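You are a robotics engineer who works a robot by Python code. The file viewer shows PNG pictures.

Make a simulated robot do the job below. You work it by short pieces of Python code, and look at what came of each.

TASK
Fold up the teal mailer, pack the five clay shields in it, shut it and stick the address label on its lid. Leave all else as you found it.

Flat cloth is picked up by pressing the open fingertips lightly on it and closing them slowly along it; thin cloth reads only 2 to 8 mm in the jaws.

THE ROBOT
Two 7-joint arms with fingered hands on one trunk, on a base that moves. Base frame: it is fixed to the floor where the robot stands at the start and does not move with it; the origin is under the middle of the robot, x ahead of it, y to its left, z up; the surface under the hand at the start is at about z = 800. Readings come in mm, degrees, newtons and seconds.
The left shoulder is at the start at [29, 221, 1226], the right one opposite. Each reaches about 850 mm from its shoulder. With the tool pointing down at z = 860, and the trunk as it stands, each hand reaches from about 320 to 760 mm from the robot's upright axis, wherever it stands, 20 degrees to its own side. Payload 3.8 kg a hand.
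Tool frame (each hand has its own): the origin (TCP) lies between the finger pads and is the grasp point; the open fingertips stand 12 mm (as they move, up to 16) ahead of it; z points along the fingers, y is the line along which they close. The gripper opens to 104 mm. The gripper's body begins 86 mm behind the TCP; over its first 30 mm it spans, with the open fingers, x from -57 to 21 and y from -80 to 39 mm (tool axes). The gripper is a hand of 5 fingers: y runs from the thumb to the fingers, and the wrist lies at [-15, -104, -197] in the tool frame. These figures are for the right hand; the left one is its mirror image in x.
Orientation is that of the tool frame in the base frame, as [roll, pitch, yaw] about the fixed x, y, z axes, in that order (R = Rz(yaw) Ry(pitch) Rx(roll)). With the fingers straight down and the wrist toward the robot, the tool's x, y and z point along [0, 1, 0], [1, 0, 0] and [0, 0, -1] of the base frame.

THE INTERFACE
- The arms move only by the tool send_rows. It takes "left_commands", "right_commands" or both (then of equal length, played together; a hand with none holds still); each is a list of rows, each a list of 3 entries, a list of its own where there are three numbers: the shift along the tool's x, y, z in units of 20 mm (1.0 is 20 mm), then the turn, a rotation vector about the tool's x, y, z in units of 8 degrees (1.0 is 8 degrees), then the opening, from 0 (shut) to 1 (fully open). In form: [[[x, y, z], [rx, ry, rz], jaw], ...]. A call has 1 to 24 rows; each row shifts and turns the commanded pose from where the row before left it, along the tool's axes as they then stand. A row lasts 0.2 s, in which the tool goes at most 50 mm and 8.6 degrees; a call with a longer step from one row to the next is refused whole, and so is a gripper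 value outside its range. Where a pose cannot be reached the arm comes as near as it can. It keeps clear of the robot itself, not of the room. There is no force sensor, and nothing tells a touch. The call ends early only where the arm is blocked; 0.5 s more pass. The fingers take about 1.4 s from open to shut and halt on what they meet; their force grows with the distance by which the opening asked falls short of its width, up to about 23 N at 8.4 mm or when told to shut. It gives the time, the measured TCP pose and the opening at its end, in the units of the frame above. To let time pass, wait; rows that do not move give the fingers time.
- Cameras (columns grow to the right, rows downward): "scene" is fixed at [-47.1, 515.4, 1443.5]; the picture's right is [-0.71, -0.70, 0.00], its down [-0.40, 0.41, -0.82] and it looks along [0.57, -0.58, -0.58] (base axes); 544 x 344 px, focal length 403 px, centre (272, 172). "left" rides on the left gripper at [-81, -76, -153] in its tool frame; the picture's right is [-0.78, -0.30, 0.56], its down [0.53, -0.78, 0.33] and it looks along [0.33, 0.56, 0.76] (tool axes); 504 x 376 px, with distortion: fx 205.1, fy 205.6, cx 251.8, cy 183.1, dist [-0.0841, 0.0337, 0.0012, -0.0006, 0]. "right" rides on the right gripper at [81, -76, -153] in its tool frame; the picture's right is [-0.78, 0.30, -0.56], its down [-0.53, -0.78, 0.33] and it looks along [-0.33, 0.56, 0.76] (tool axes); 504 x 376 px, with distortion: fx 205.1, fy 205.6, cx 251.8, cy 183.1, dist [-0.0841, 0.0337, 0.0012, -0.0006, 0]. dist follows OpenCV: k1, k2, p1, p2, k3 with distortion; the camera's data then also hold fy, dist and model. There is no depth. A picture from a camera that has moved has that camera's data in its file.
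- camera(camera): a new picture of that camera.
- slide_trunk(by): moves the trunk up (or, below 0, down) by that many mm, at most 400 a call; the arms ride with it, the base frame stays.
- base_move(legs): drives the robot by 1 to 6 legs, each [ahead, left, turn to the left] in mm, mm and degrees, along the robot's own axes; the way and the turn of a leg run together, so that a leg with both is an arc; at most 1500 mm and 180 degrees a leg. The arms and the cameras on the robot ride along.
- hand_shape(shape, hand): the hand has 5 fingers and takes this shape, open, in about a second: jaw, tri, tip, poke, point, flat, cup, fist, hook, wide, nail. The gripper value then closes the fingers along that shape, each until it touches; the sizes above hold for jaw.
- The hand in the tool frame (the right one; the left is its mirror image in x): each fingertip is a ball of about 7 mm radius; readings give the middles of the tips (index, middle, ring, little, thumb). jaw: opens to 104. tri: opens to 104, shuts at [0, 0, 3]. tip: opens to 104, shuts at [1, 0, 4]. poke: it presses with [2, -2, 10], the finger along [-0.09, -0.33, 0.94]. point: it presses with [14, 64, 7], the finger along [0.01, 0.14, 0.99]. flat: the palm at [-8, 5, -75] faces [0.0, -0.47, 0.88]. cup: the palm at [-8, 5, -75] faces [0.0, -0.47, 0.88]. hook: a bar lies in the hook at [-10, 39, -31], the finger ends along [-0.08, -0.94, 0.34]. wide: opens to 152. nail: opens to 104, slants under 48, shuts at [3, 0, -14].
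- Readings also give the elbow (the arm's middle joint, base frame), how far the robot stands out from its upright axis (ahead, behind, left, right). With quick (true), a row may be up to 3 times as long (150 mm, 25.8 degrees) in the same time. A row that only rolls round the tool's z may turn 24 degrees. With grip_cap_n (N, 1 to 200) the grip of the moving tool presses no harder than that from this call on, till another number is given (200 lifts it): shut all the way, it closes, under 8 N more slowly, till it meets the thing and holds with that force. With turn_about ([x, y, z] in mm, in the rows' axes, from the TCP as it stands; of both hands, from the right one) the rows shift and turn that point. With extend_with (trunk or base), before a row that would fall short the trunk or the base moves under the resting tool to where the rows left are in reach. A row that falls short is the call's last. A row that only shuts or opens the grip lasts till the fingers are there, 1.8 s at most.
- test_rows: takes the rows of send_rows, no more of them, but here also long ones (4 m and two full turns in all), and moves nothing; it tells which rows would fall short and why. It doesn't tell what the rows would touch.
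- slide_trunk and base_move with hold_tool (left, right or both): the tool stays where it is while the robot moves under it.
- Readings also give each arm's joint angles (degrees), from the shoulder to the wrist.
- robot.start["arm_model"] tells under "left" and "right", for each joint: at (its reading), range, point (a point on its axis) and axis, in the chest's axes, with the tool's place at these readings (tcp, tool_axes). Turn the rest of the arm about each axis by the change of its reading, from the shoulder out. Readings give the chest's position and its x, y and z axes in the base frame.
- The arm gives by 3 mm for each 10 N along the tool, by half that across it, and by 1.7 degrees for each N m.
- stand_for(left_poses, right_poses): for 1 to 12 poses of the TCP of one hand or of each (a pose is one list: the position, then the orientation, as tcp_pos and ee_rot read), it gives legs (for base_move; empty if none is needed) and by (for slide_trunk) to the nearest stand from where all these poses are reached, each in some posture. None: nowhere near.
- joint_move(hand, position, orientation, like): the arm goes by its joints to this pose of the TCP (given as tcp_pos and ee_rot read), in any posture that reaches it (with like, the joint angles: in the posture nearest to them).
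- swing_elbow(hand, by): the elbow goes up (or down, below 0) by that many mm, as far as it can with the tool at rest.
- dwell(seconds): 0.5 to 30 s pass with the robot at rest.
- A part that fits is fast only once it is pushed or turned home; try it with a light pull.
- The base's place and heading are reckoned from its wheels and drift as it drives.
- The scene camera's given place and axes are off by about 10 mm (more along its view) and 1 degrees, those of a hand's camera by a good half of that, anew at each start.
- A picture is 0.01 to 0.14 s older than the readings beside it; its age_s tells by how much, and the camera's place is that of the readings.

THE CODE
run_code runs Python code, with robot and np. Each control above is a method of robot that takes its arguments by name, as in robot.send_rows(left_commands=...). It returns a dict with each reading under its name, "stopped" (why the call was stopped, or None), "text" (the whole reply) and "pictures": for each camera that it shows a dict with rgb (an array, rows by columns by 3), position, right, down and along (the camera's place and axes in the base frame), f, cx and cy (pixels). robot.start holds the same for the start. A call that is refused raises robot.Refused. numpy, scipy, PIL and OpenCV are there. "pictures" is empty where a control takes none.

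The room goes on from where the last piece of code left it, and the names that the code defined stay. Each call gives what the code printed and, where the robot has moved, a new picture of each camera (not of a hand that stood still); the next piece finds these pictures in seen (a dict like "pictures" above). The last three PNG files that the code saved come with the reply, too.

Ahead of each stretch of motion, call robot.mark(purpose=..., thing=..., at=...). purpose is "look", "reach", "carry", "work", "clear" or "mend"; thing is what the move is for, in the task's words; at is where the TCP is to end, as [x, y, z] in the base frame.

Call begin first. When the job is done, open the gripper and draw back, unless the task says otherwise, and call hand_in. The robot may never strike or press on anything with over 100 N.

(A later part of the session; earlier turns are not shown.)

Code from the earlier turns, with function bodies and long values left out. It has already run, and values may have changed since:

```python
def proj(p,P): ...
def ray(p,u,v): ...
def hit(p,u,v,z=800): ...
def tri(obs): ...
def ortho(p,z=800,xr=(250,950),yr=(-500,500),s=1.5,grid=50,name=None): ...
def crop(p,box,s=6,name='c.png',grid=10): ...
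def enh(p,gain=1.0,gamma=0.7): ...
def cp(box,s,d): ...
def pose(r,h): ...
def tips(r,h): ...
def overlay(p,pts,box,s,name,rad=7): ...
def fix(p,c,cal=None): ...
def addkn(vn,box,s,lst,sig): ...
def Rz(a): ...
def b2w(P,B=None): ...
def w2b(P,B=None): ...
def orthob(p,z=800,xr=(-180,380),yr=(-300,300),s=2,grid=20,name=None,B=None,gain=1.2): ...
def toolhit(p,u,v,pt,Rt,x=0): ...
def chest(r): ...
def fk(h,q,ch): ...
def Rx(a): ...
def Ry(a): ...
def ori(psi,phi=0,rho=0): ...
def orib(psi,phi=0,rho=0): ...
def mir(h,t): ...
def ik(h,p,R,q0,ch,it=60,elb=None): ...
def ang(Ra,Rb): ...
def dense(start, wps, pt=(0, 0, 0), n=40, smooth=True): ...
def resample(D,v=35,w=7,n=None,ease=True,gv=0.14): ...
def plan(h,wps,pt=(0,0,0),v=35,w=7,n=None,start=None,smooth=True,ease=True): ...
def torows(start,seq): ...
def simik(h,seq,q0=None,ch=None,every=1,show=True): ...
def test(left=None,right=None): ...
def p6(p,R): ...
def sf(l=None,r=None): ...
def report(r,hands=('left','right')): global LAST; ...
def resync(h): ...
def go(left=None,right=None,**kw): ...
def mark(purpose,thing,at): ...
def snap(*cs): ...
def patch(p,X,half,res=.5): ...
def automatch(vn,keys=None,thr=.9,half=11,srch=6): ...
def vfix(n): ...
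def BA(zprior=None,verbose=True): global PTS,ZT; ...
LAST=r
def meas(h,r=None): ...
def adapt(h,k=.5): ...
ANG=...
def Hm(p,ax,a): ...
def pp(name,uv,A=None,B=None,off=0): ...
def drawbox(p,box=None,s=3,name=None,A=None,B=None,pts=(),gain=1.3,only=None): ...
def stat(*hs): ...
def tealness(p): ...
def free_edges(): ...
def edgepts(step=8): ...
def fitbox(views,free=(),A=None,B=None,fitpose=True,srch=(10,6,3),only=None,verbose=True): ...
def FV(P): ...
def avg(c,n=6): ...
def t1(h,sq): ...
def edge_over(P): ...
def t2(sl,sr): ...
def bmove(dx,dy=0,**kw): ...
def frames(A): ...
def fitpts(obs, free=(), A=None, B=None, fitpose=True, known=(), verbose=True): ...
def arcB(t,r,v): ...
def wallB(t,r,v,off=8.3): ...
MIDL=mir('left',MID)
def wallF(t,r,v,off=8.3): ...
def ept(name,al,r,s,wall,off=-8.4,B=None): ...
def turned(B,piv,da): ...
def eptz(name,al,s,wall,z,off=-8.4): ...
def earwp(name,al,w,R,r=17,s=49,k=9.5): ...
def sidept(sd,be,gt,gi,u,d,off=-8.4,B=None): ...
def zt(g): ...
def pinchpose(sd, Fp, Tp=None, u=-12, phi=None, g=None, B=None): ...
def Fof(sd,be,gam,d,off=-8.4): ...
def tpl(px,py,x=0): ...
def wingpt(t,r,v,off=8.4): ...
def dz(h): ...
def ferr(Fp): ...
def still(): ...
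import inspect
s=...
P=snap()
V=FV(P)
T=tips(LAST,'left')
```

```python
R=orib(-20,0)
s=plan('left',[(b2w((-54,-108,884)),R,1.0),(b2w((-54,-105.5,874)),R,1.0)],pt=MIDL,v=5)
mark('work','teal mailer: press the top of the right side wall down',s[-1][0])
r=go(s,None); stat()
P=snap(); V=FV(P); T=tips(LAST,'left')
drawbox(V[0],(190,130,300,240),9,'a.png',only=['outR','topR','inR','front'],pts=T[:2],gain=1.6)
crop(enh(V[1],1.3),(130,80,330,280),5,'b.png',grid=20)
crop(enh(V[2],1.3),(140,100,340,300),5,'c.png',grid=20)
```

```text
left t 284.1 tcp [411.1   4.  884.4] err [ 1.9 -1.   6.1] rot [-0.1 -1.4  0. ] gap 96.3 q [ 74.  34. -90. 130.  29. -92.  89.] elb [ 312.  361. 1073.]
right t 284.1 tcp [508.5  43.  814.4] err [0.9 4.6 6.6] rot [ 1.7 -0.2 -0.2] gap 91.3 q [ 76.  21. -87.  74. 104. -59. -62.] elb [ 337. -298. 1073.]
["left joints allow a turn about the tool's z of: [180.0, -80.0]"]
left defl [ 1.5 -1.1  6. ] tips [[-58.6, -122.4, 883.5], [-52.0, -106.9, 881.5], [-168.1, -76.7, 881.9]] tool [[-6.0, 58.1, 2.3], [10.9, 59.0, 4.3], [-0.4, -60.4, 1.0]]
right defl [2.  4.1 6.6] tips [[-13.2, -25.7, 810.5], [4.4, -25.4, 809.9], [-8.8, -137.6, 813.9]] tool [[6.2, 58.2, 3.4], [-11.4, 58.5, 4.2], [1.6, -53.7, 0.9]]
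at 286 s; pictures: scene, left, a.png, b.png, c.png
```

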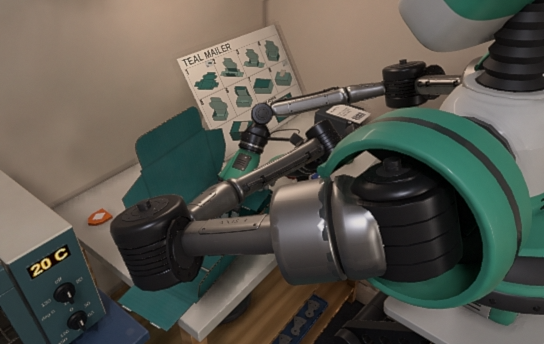

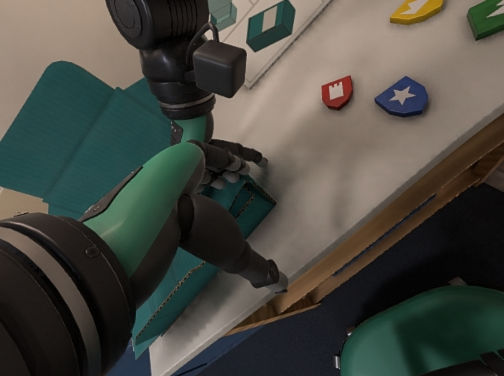

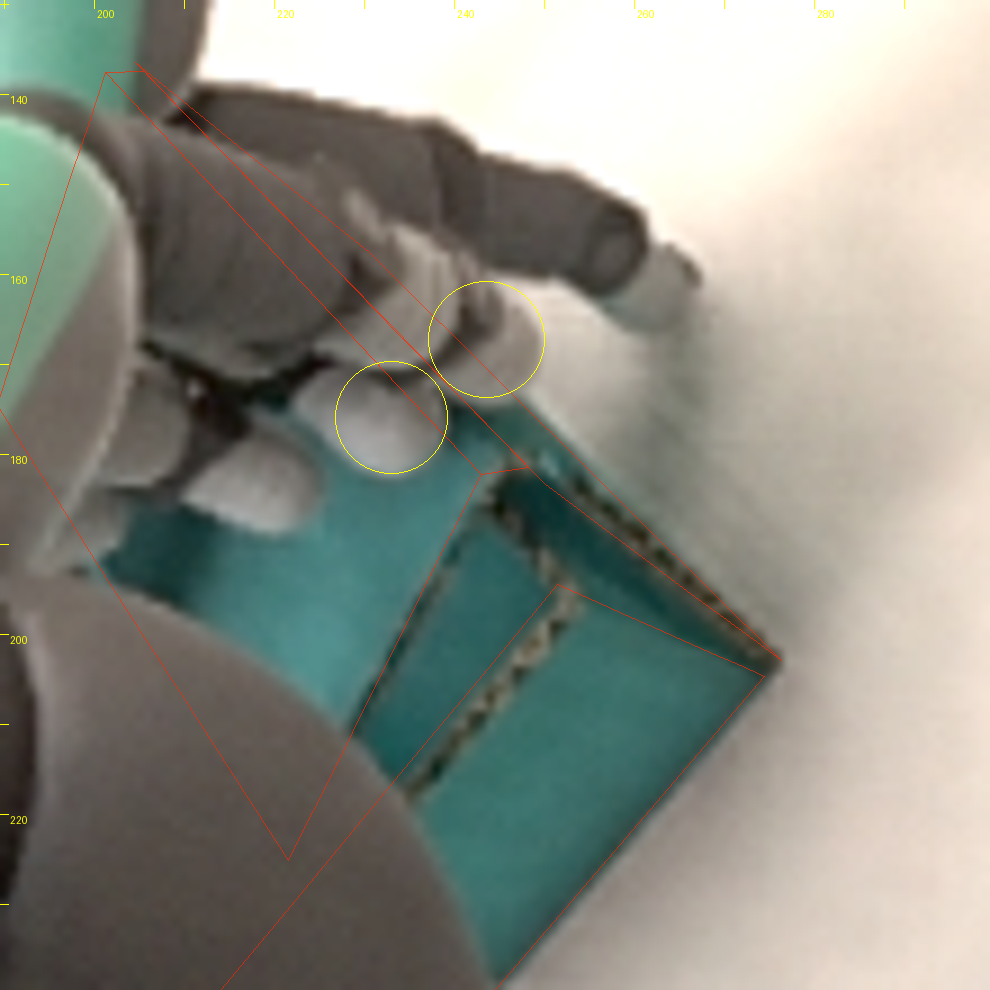

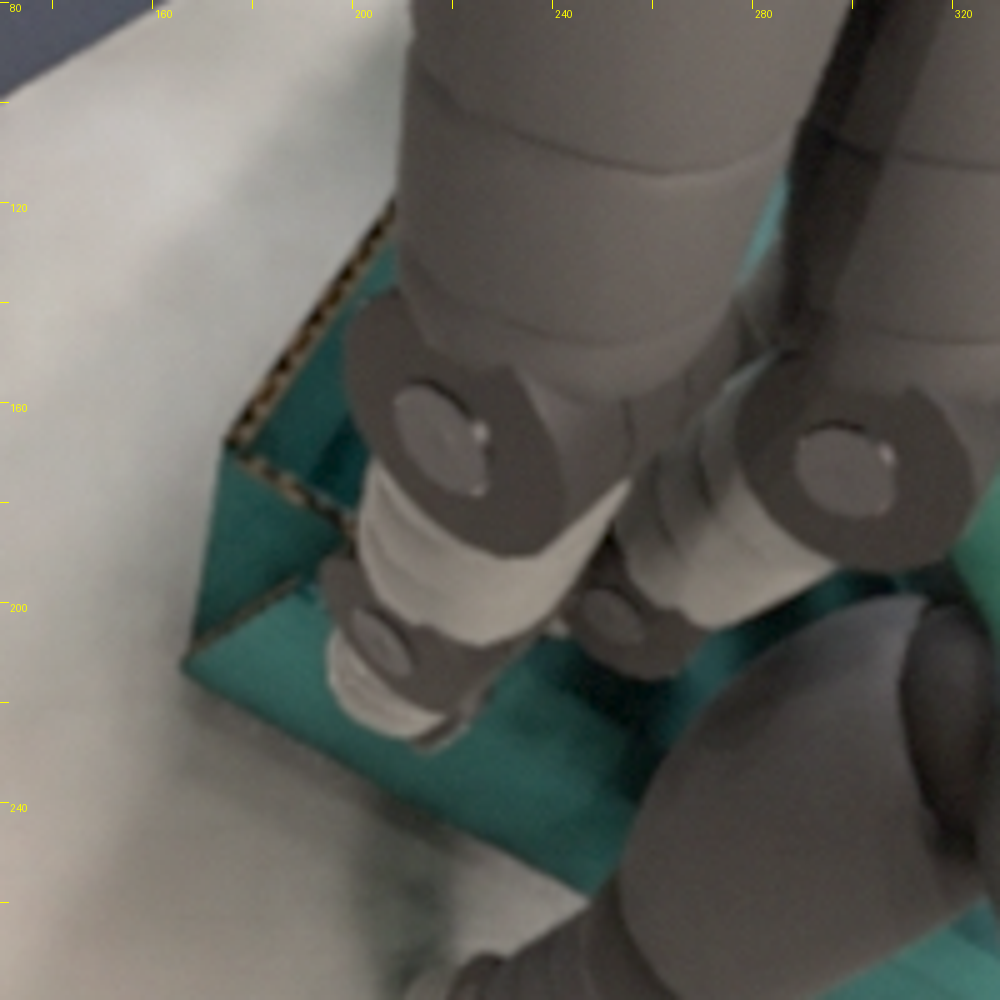

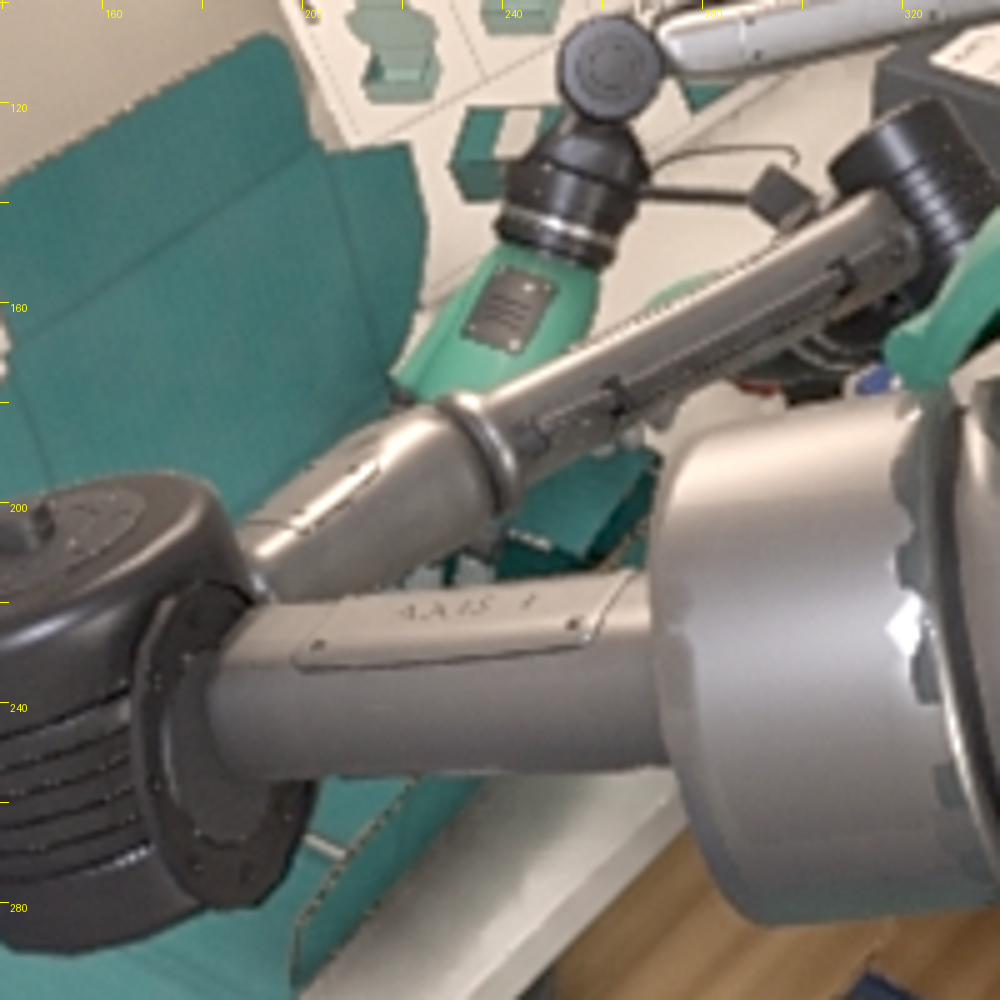

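```python
A,B=fitbox(V,free=('front','back'),srch=(6,3),only=['front','back','lid','tuck','wingL','wingR','earFL','outL','inL','base'])
crop(enh(V[0],2.0),(225,165,285,225),16,'a.png',grid=5)
```

```text
n [83, 33, 111] med 0.58 c [492.1 126.1] a 14.35 {'front': np.float64(78.9), 'back': np.float64(77.7)}
at 286 s; pictures: a.png
```

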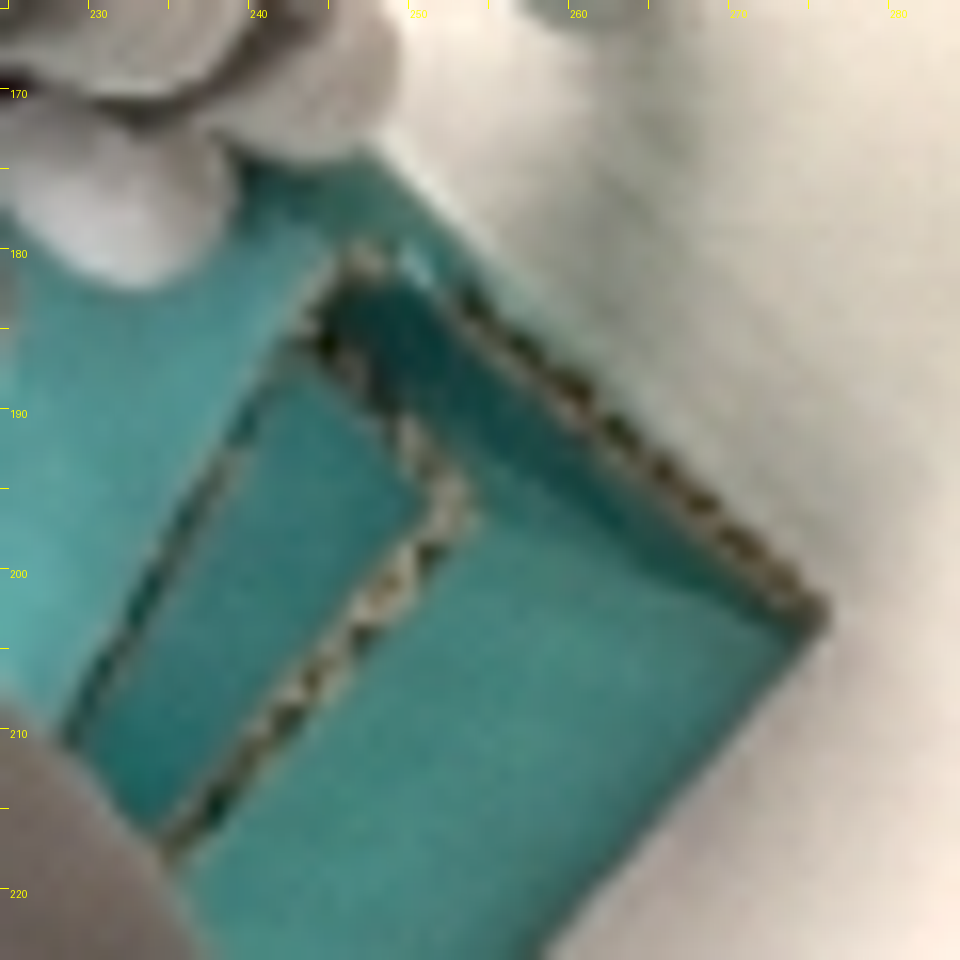

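```python
s=plan('left',[(b2w((-54,-99,870.5)),R,1.0)],pt=MIDL,v=2.5)
mark('work','teal mailer: press the top of the right side wall down',s[-1][0])
r=go(s,None); stat()
P=snap(); V=FV(P); T=tips(LAST,'left')
A,B=fitbox(V,free=('front','back'),srch=(6,3),only=['front','back','lid','tuck','wingL','wingR','earFL','outL','inL','base'])
crop(enh(V[0],2.0),(205,150,295,240),11,'a.png',grid=5)
crop(enh(V[1],1.3),(130,80,330,280),5,'b.png',grid=20)
crop(enh(V[2],1.3),(140,100,340,300),5,'c.png',grid=20)
```

```text
left t 287.5 tcp [407.4   8.6 883.2] err [-0.1 -2.7  8.4] rot [-0.5 -2.3 -0.6] gap 100.8 q [ 73.  35. -90. 132.  28. -92.  89.] elb [ 310.  367. 1072.]
right t 287.5 tcp [508.5  43.3 814.7] err [0.9 4.9 6.9] rot [ 1.6 -0.3 -0.2] gap 91.3 q [ 76.  21. -87.  74. 104. -59. -62.] elb [ 337. -298. 1073.]
["left joints allow a turn about the tool's z of: [180.0, -80.0]"]
left defl [-0.3 -2.2  8.2] tips [[-61.3, -117.6, 883.3], [-52.6, -104.1, 882.2], [-170.2, -70.7, 879.8]] tool [[-6.0, 58.1, 2.3], [9.7, 61.5, 3.4], [-0.4, -60.4, 1.0]]
right defl [2.4 4.4 7.2] tips [[-13.1, -25.4, 810.7], [4.5, -25.1, 810.1], [-8.3, -139.0, 813.2]] tool [[6.2, 58.2, 3.4], [-11.4, 58.5, 4.2], [1.2, -55.4, 2.0]]
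n [91, 28, 106] med 0.55 c [491.7 126.4] a 14.46 {'front': np.float64(80.2), 'back': np.float64(77.6)}
at 289 s; pictures: scene, right, left, a.png, b.png, c.png
```

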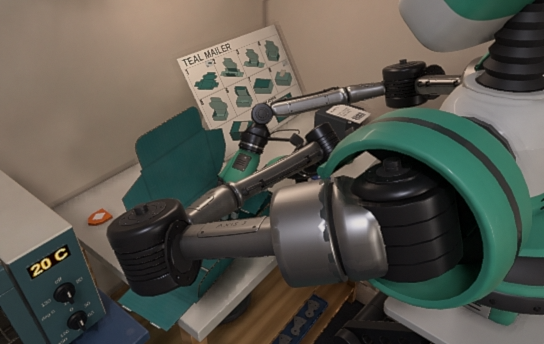

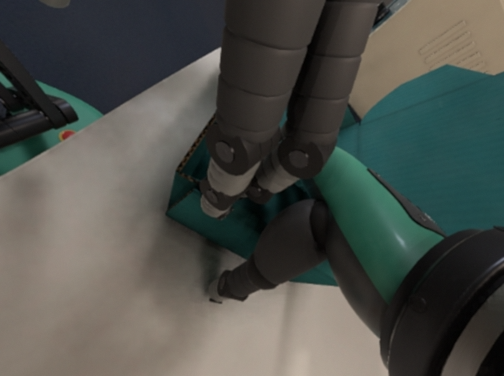

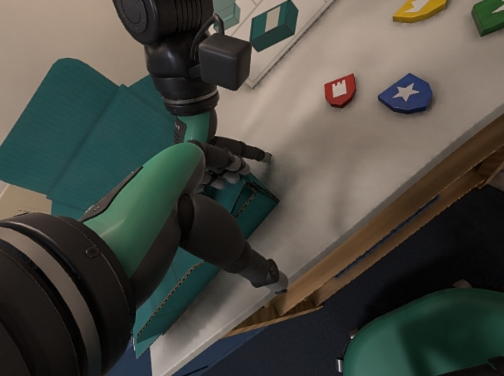

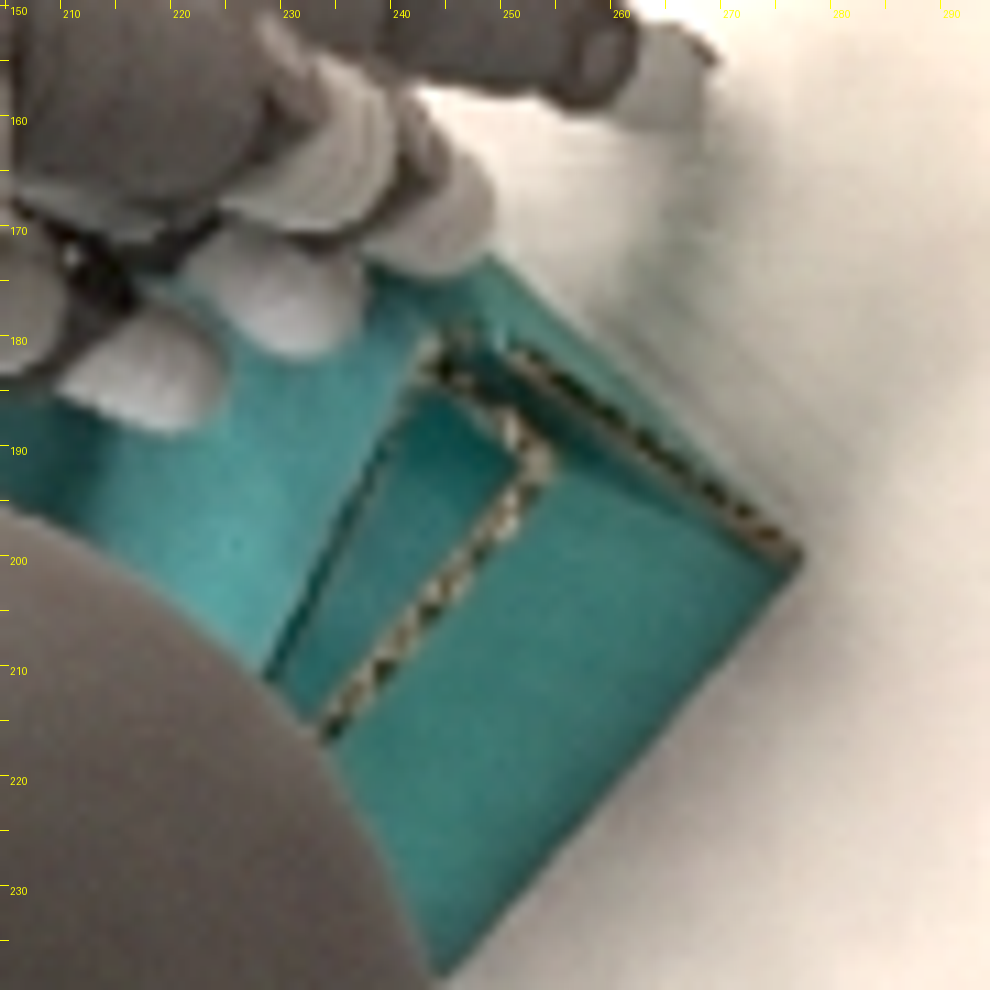

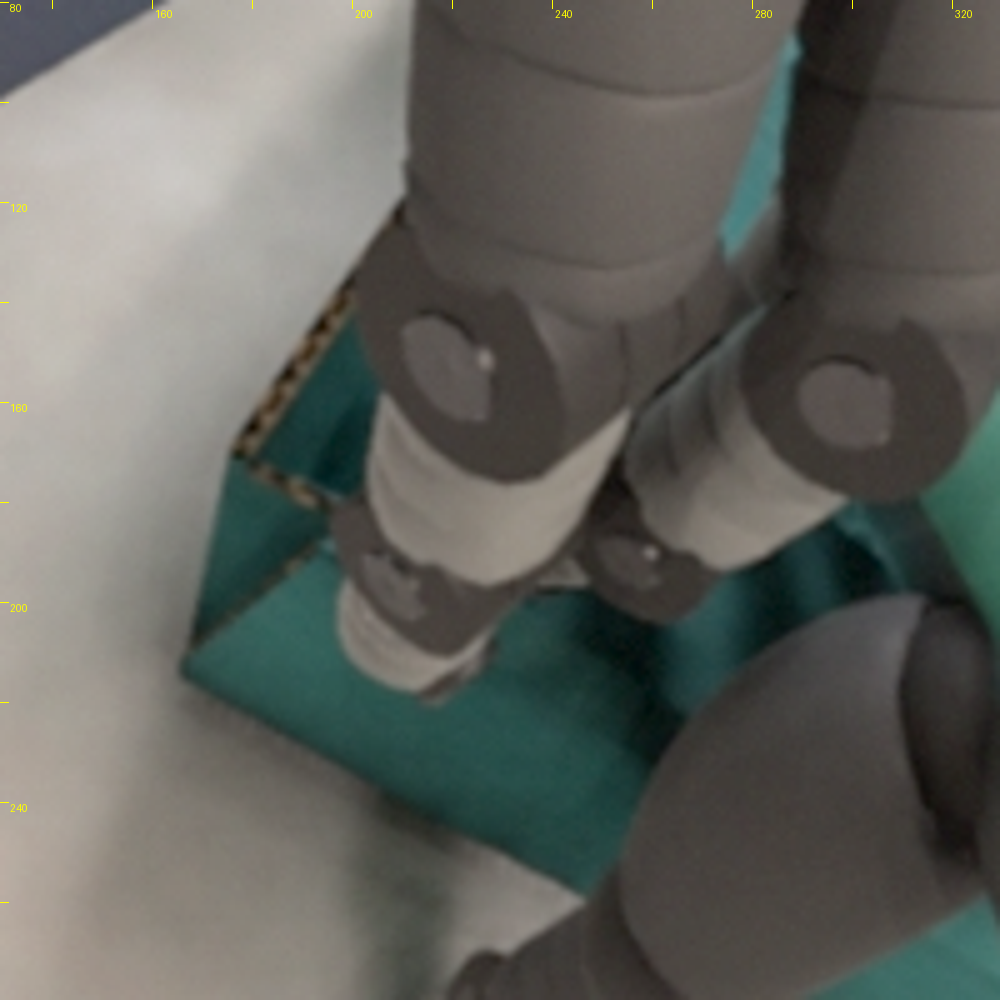

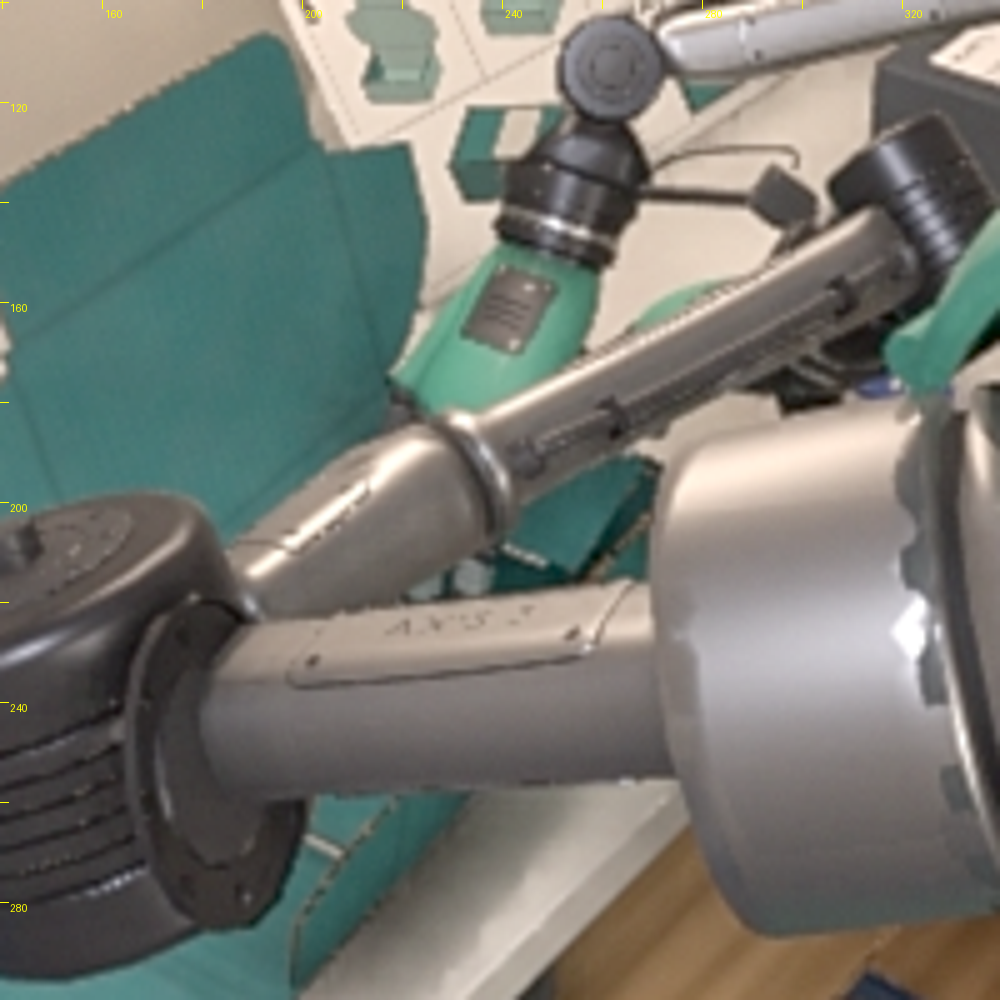

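```python
BOX=dict(c=np.array([492.5,126.3,0]),a=14.5); ANG.update(front=80,back=78)
wp=[pinchpose('R',(27,828),(135,828),u=-8),pinchpose('R',(38,849),(124,845),u=-8),pinchpose('R',(51,847),(120,843),u=-8),pinchpose('R',(59,833),(119,832),u=-8),pinchpose('R',(70,823),(118.5,823),u=-8)]
print([(w2b(w[0]).round(),round(w[2],2)) for w in wp])
s=plan('right',wp,v=8)
print(len(s),np.round([x[2] for x in s],2)); t2(None,s)
mark('work','teal mailer: fold the right inner wall down',s[-1][0])
r=go(None,s); stat()
P=snap(); V=FV(P)
A,B=fitbox(V,free=('front','back'),srch=(6,3),only=['front','back','lid','tuck','wingL','wingR','earFL','outL','inL','base'])
crop(enh(V[0],2.0),(205,150,295,240),11,'a.png',grid=5)
crop(enh(V[1],1.3),(130,80,330,280),5,'b.png',grid=20)
crop(enh(V[2],1.3),(140,100,340,300),5,'c.png',grid=20)
```

```text
[(array([ -8., -81., 833.]), 0.89), (array([ -8., -81., 854.]), 0.68), (array([ -8., -85., 852.]), 0.52), (array([ -8., -89., 839.]), 0.43), (array([ -8., -94., 830.]), 0.32)]
12 [0.99 0.96 0.93 0.9  0.84 0.78 0.68 0.55 0.48 0.43 0.36 0.32]
12 ['every row is in reach']
left t 294.2 tcp [408.3  12.5 876.5] err [0.8 1.2 1.7] rot [ 0.1 -0.9  0.2] gap 101.1 q [ 73.  35. -90. 131.  29. -92.  89.] elb [ 307.  365. 1072.]
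right t 294.2 tcp [509.1  32.9 831.7] err [ 0.9 -0.6  2.1] rot [ 0.3 -0.   0. ] gap 38.0 q [ 76.  23. -84.  77. 104. -61. -61.] elb [ 336. -309. 1076.]
["right joints allow a turn about the tool's z of: [70.0, -70.0]"]
left defl [1.3 0.5 2. ] tips [[-56.5, -115.0, 875.5], [-52.6, -95.2, 871.7], [-166.9, -68.5, 874.1]] tool [[-6.4, 59.1, 1.9], [13.5, 56.0, 5.7], [0.3, -60.5, 1.5]]
right defl [ 0.8 -0.8  1.8] tips [[-13.5, -67.5, 828.4], [4.3, -64.9, 828.3], [-7.9, -112.8, 830.7]] tool [[6.2, 27.1, 3.4], [-11.6, 29.7, 3.6], [0.6, -18.2, 0.9]]
n [69, 34, 116] med 0.46 c [482.9 127.9] a 19.73 {'front': np.float64(95.5), 'back': np.float64(78.7)}
at 294 s; pictures: scene, right, left, a.png, b.png, c.png
```

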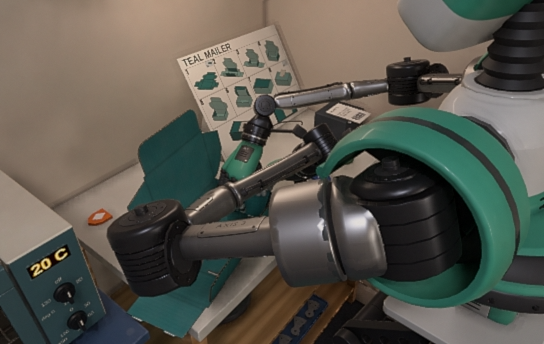

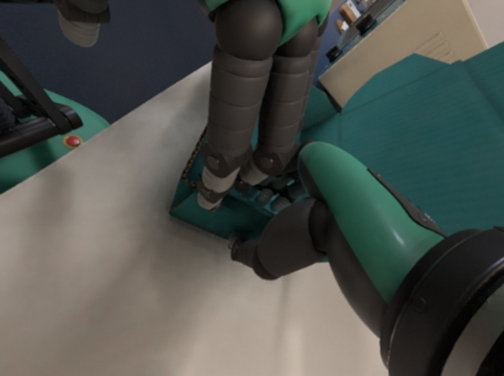

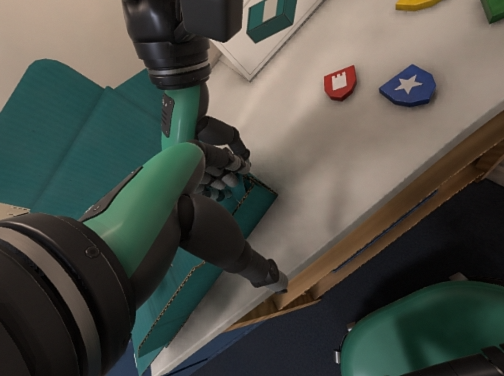

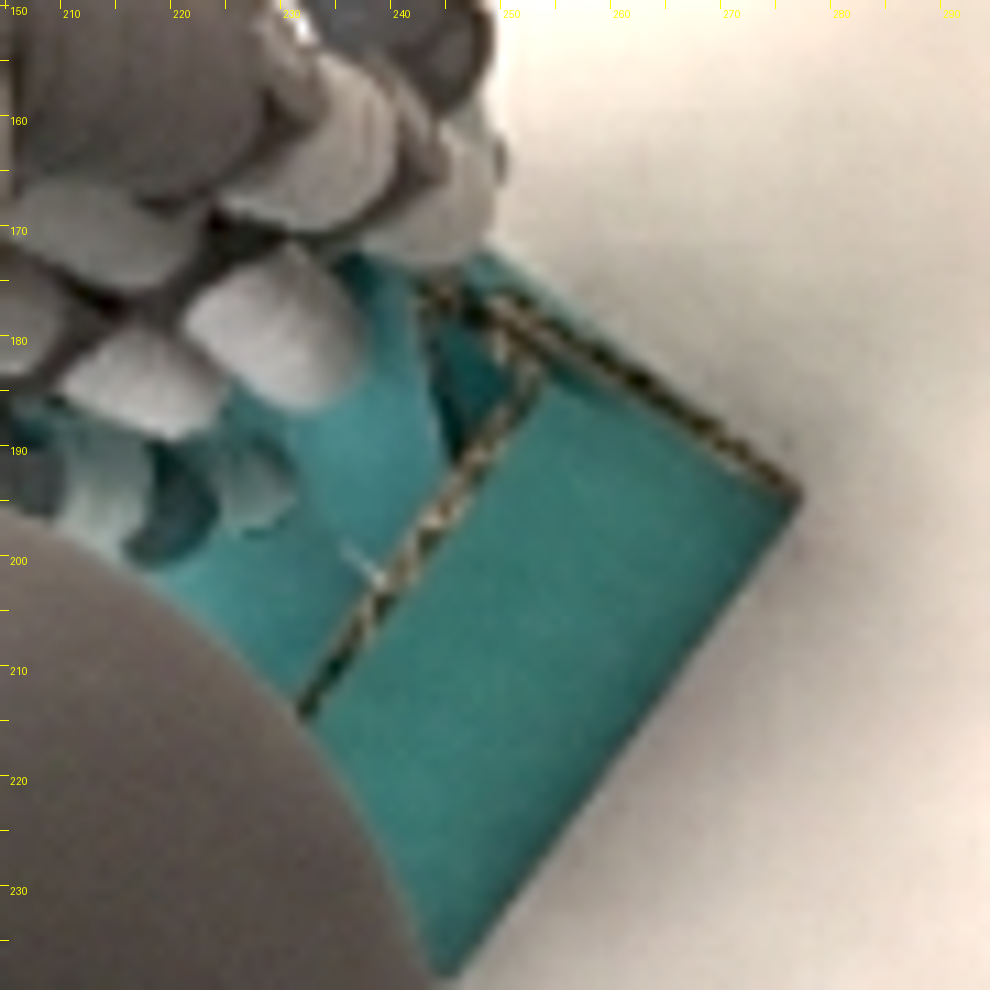

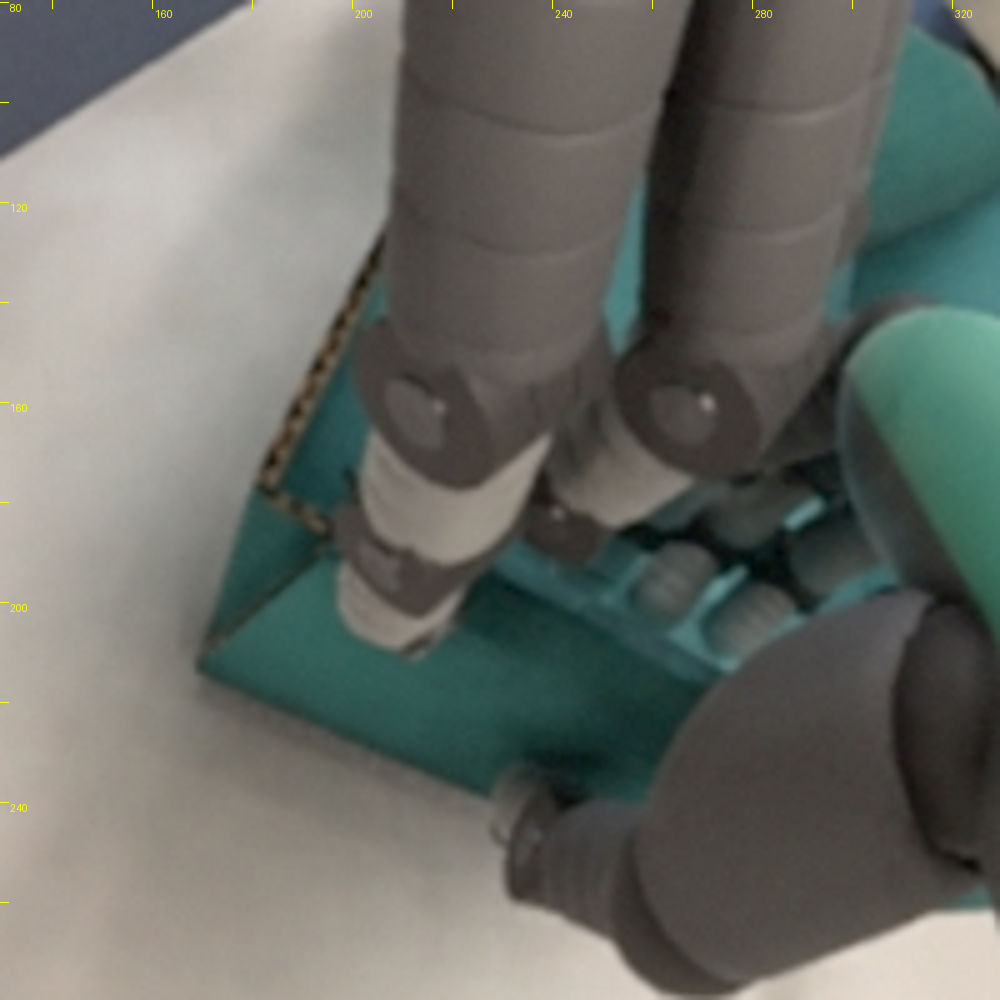

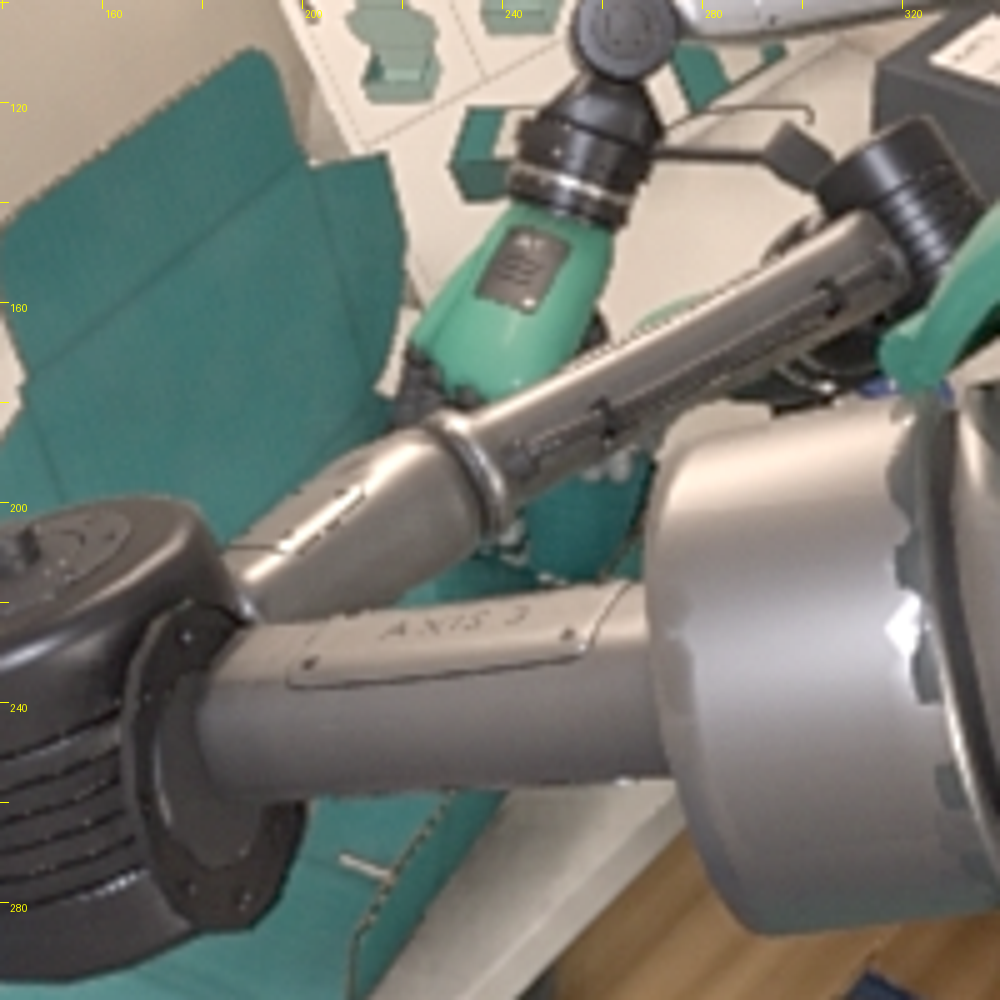

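```python
A0=dict(ANG); A0.update(front=84,back=80,outR=90,topR=60,inR=85)
B0=turned(BOX,(-55,-105),5) if True else None
print(B0)
B0=dict(c=np.array([484,126.,0]),a=19.5)
A,B=fitbox(V,free=('front','back'),A=A0,B=B0,srch=(8,5,3),only=['front','back','lid','tuck','wingL','wingR','earFL','outL','inL','base'])
drawbox(V[0],(110,130,300,376),4,'a.png',A=A,B=B,gain=1.6)
drawbox(V[1],(140,30,504,300),3,'b.png',A=A,B=B,gain=1.6)
drawbox(V[2],(110,90,300,344),4,'c.png',A=A,B=B,gain=1.3)
```

```text
{'c': array([482.337342  , 128.21033136,   0.        ]), 'a': 19.5}
n [79, 35, 113] med 0.47 c [483.4 127.6] a 19.87 {'front': np.float64(82.1), 'back': np.float64(78.8)}
at 294 s; pictures: a.png, b.png, c.png
```

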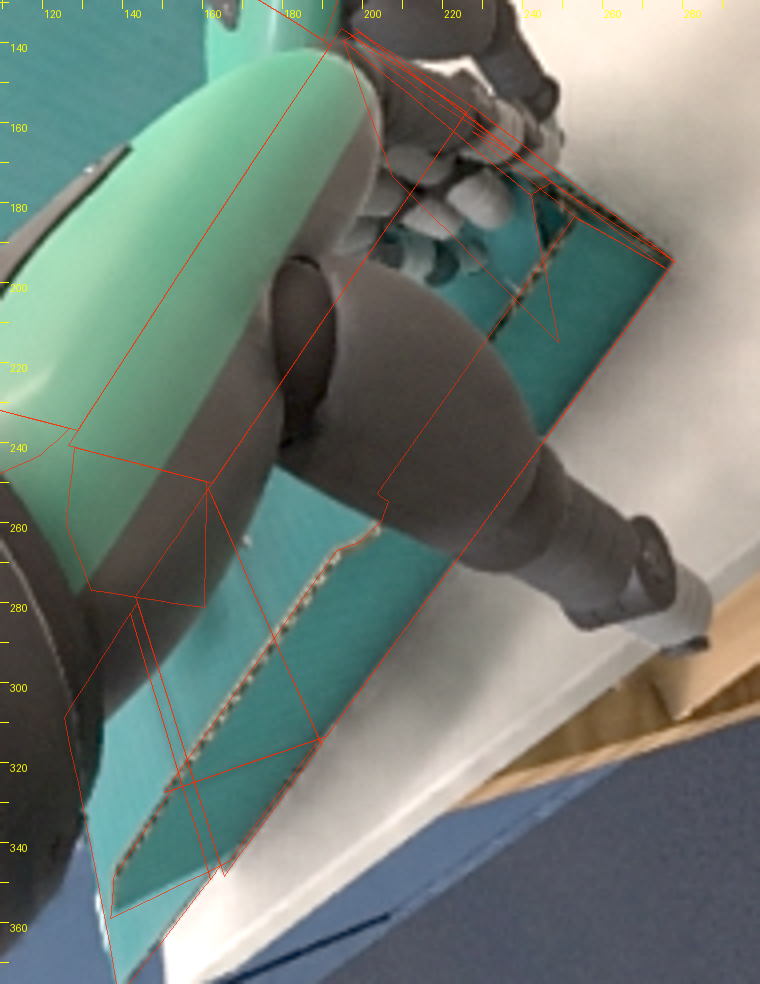

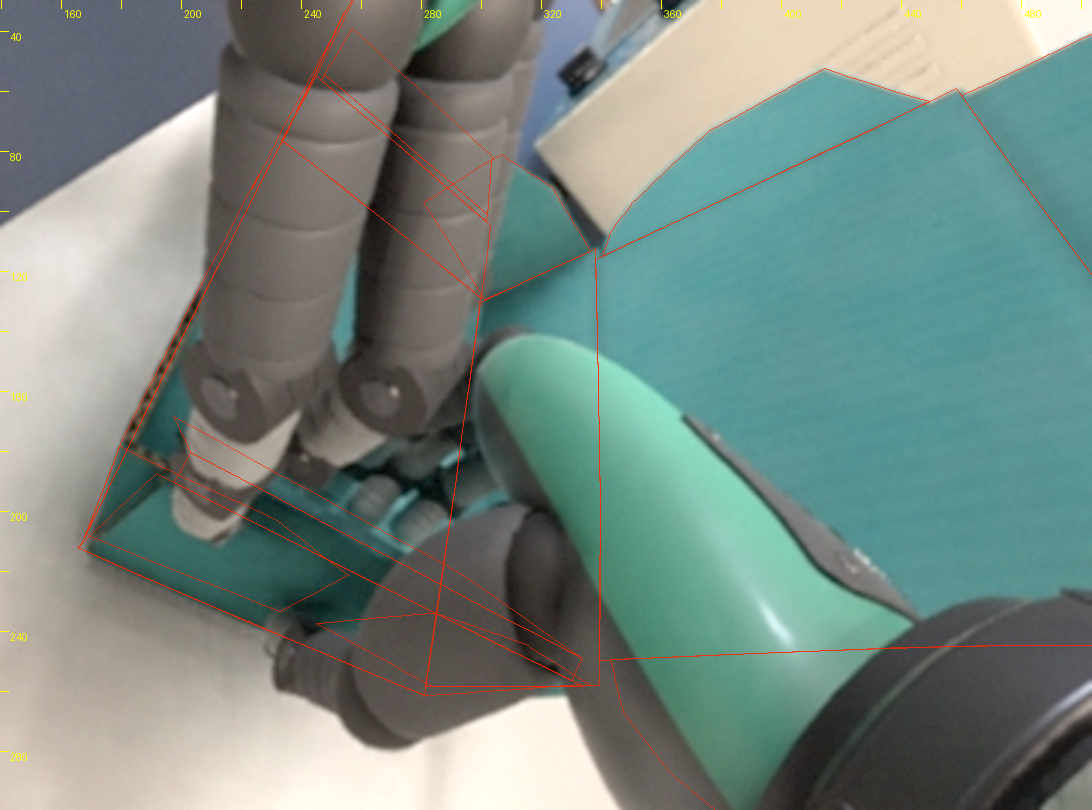

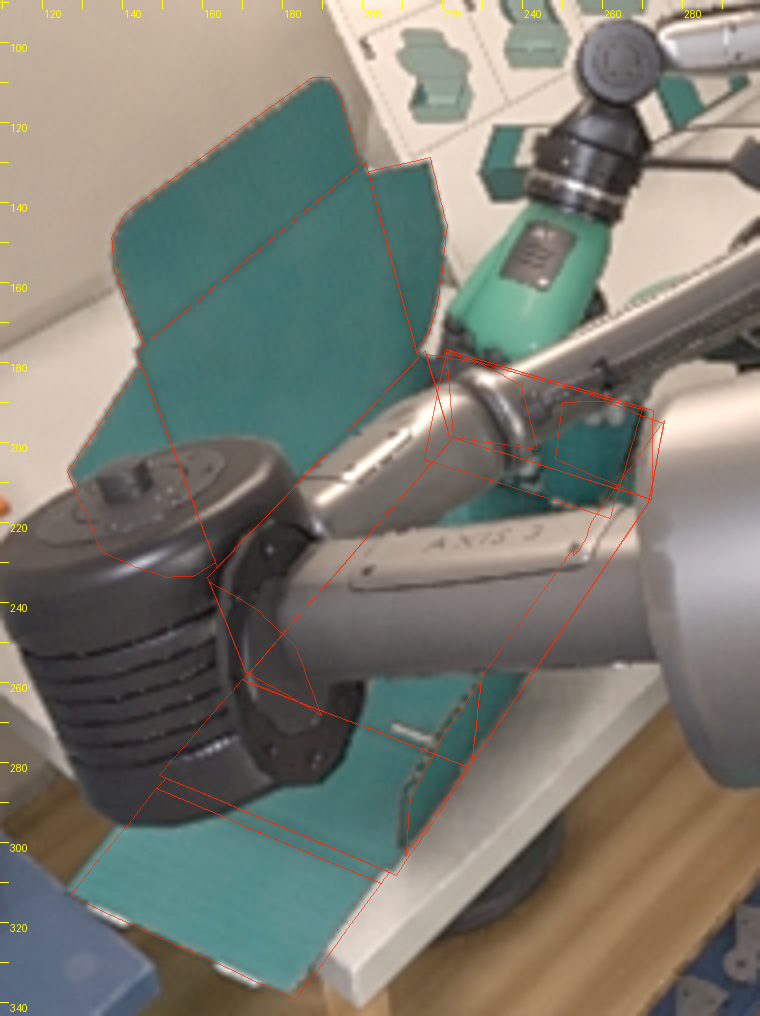

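```python
BOX=B; ANG.update(A); stat()
T=tips(LAST,'left')
A1,B1=fitpts([(V[0],'topR',(-63.5,-183),(242.7,175.8)),(V[0],'outR',(-67.5,-176),(249.5,176.5)),(V[0],'outR',(-67.5,-108.5),(276.7,194.7)),
 (V[1],'outR',(-67.5,-108.5),(169,212.5))],free=('outR','topR'),fitpose=False)
drawbox(V[0],(215,150,285,220),14,'a.png',A=A1,only=['outR','topR','inR'],pts=T[:3],gain=2)
drawbox(V[1],(160,160,290,250),8,'b.png',A=A1,only=['outR','topR'],pts=T[:2],gain=2)
for n,d in (('outR',176),('topR',183)): print(n,w2b(pp(n,(-50,-d),A1)).round(1))
```

```text
left defl [1.4 0.4 2. ] tips [[-58.8, -113.5, 875.5], [-53.1, -94.1, 871.7], [-164.4, -56.9, 874.1]] tool [[-6.4, 59.1, 1.9], [13.5, 56.0, 5.7], [0.3, -60.5, 1.5]]
right defl [ 0.7 -0.9  1.8] tips [[-11.6, -70.2, 828.4], [6.4, -69.3, 828.3], [-10.3, -115.8, 830.7]] tool [[6.2, 27.1, 3.4], [-11.6, 29.7, 3.6], [0.6, -18.2, 0.9]]
res [0.4 0.2 1.8 3.6] c [483.4 127.6] a 19.87 {'outR': 89.6, 'topR': 34.8}
outR [ -50.3 -108.9  869.2]
topR [ -50.3 -105.   875. ]
at 294 s; pictures: a.png, b.png
```

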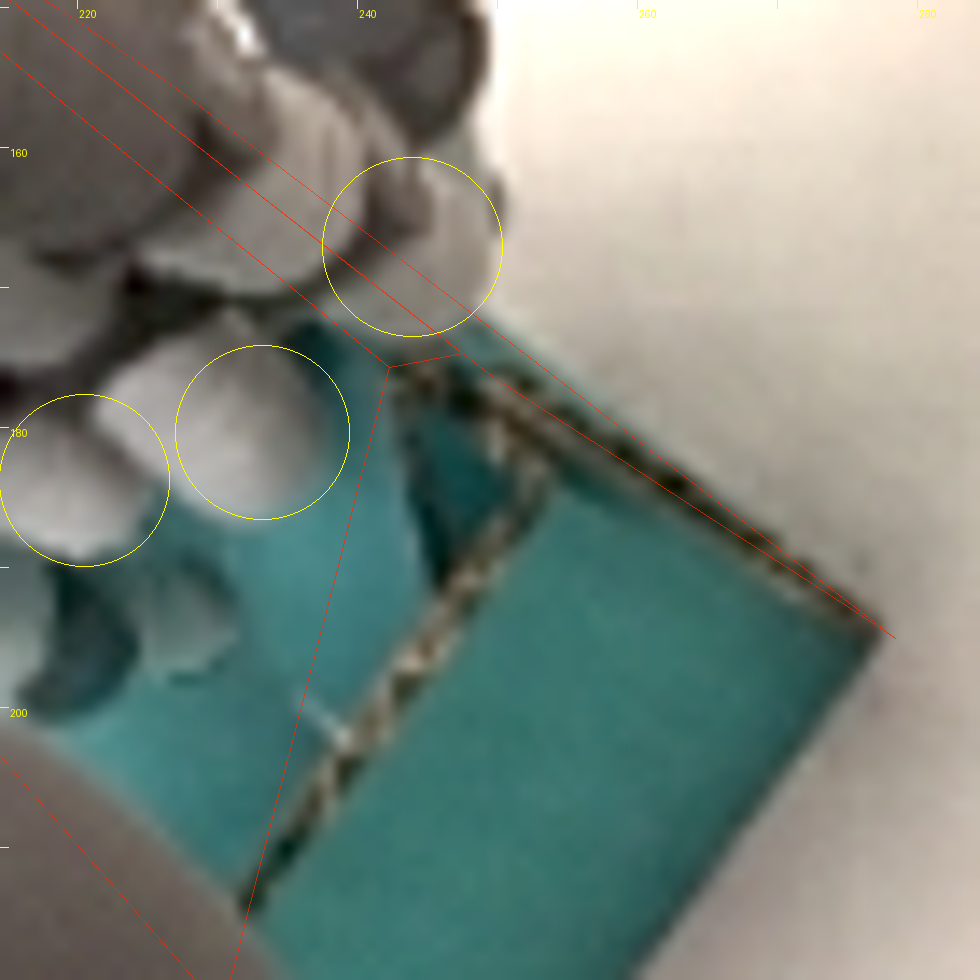

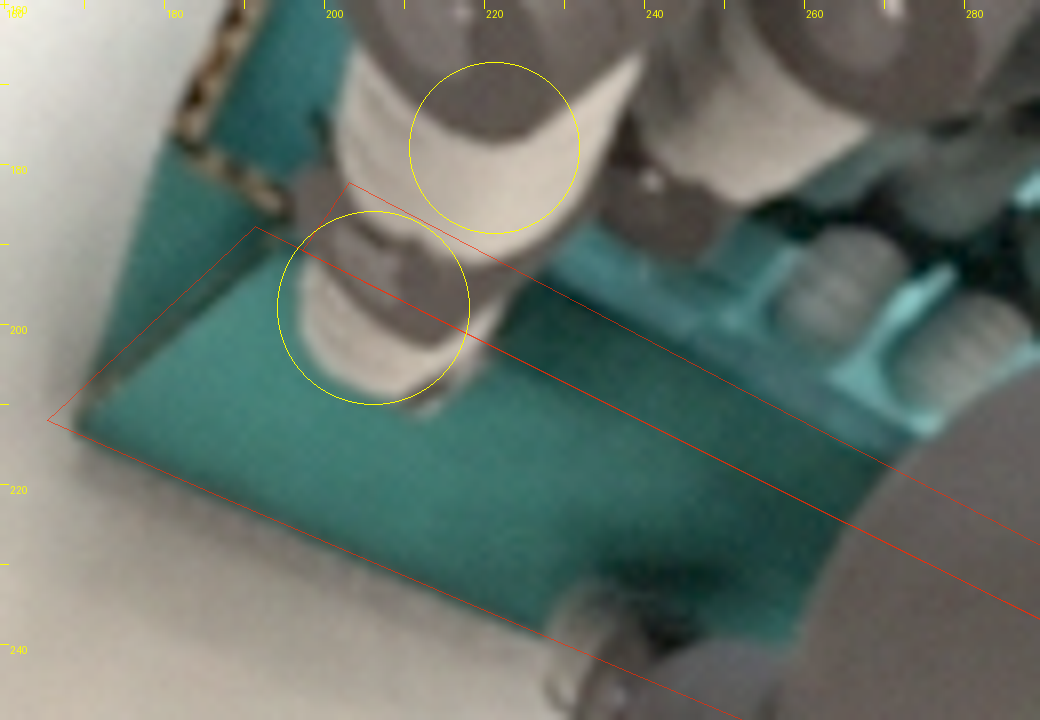

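```python
def linehit(pa,px,pb,l0,l1):
    # ray of pa through px, cut with the plane of the image line l0-l1 in pb
    o=pb['position']; a=hit(pb,l0,700)-o; b=hit(pb,l1,700)-o; n=np.cross(a,b)
    c=pa['position']; d=hit(pa,px,700)-c; t=((o-c)@n)/(d@n); return c+t*d
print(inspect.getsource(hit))
for px,l0,l1 in (((242.7,175.8),(232,187.5),(276,212.5)),((247.5,175.5),(226,194),(271,217)),((249.5,176.5),(226,194),(271,217)),((276.7,194.7),(171,214),(227,238.5))):
    print(px,w2b(linehit(V[0],px,V[1],l0,l1)).round(1))
for z in (868,871,874):
    print(z,[w2b(hit(V[1],p,z)).round(1)[:2].tolist() for p in ((232,187.5),(276,212.5),(226,194),(271,217))])
print([w2b(hit(V[1],p,801)).round(1)[:2].tolist() for p in ((169,213),(200,226.5),(227,238.5))])
print(w2b(tri([(V[0],(252.5,183)),(V[1],(182.5,177))])[0]) if True else 0)
crop(enh(V[1],2.2),(215,170,295,235),12,'a.png',grid=5)
```

```text
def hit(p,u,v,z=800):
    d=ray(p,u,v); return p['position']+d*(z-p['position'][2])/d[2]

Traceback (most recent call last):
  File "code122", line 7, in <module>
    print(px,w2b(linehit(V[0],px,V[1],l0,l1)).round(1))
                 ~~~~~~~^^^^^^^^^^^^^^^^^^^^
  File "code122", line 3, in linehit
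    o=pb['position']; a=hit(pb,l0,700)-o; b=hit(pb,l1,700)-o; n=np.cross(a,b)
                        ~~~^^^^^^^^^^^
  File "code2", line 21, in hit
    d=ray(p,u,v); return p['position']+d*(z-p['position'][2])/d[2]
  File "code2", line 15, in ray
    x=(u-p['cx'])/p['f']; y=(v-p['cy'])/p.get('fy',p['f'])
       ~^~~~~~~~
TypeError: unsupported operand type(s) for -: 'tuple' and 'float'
at 294 s; pictures: none, as the robot has not moved
```

```python
def linehit(pa,px,pb,l0,l1):
    o=pb['position']; n=np.cross(ray(pb,*l0),ray(pb,*l1))
    c=pa['position']; d=ray(pa,*px); t=((o-c)@n)/(d@n); return c+t*d
for px,l0,l1 in (((242.7,175.8),(232,187.5),(276,212.5)),((247.5,175.5),(226,194),(271,217)),((249.5,176.5),(226,194),(271,217)),((276.7,194.7),(171,214),(227,238.5))):
    print(px,w2b(linehit(V[0],px,V[1],l0,l1)).round(1))
for z in (868,871,874):
    print(z,[w2b(hit(V[1],*p,z)).round(1)[:2].tolist() for p in ((232,187.5),(276,212.5),(226,194),(271,217))])
print([w2b(hit(V[1],*p,801)).round(1)[:2].tolist() for p in ((169,213),(200,226.5),(227,238.5))])
print(w2b(V[0]['position']).round(),w2b(V[1]['position']).round())
crop(enh(V[1],2.2),(215,170,295,235),12,'a.png',grid=5)
```

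```text
(242.7, 175.8) [ -78.4 -106.5  889.2]
(247.5, 175.5) [ -77.2 -109.2  882.6]
(249.5, 176.5) [ -81.  -109.7  883.5]
(276.7, 194.7) [ -63.2 -107.3  799.2]
868 [[-42.4, -94.3], [-1.5, -94.9], [-45.0, -100.9], [-5.4, -100.4]]
871 [[-43.6, -96.1], [-3.8, -96.7], [-46.2, -102.6], [-7.5, -102.0]]
874 [[-44.8, -97.9], [-6.0, -98.4], [-47.3, -104.2], [-9.7, -103.6]]
[[-64.4, -107.8], [-33.9, -107.7], [-4.0, -108.0]]
[-219. -120. 1032.] [ -89. -163.  983.]
at 294 s; pictures: a.png
```

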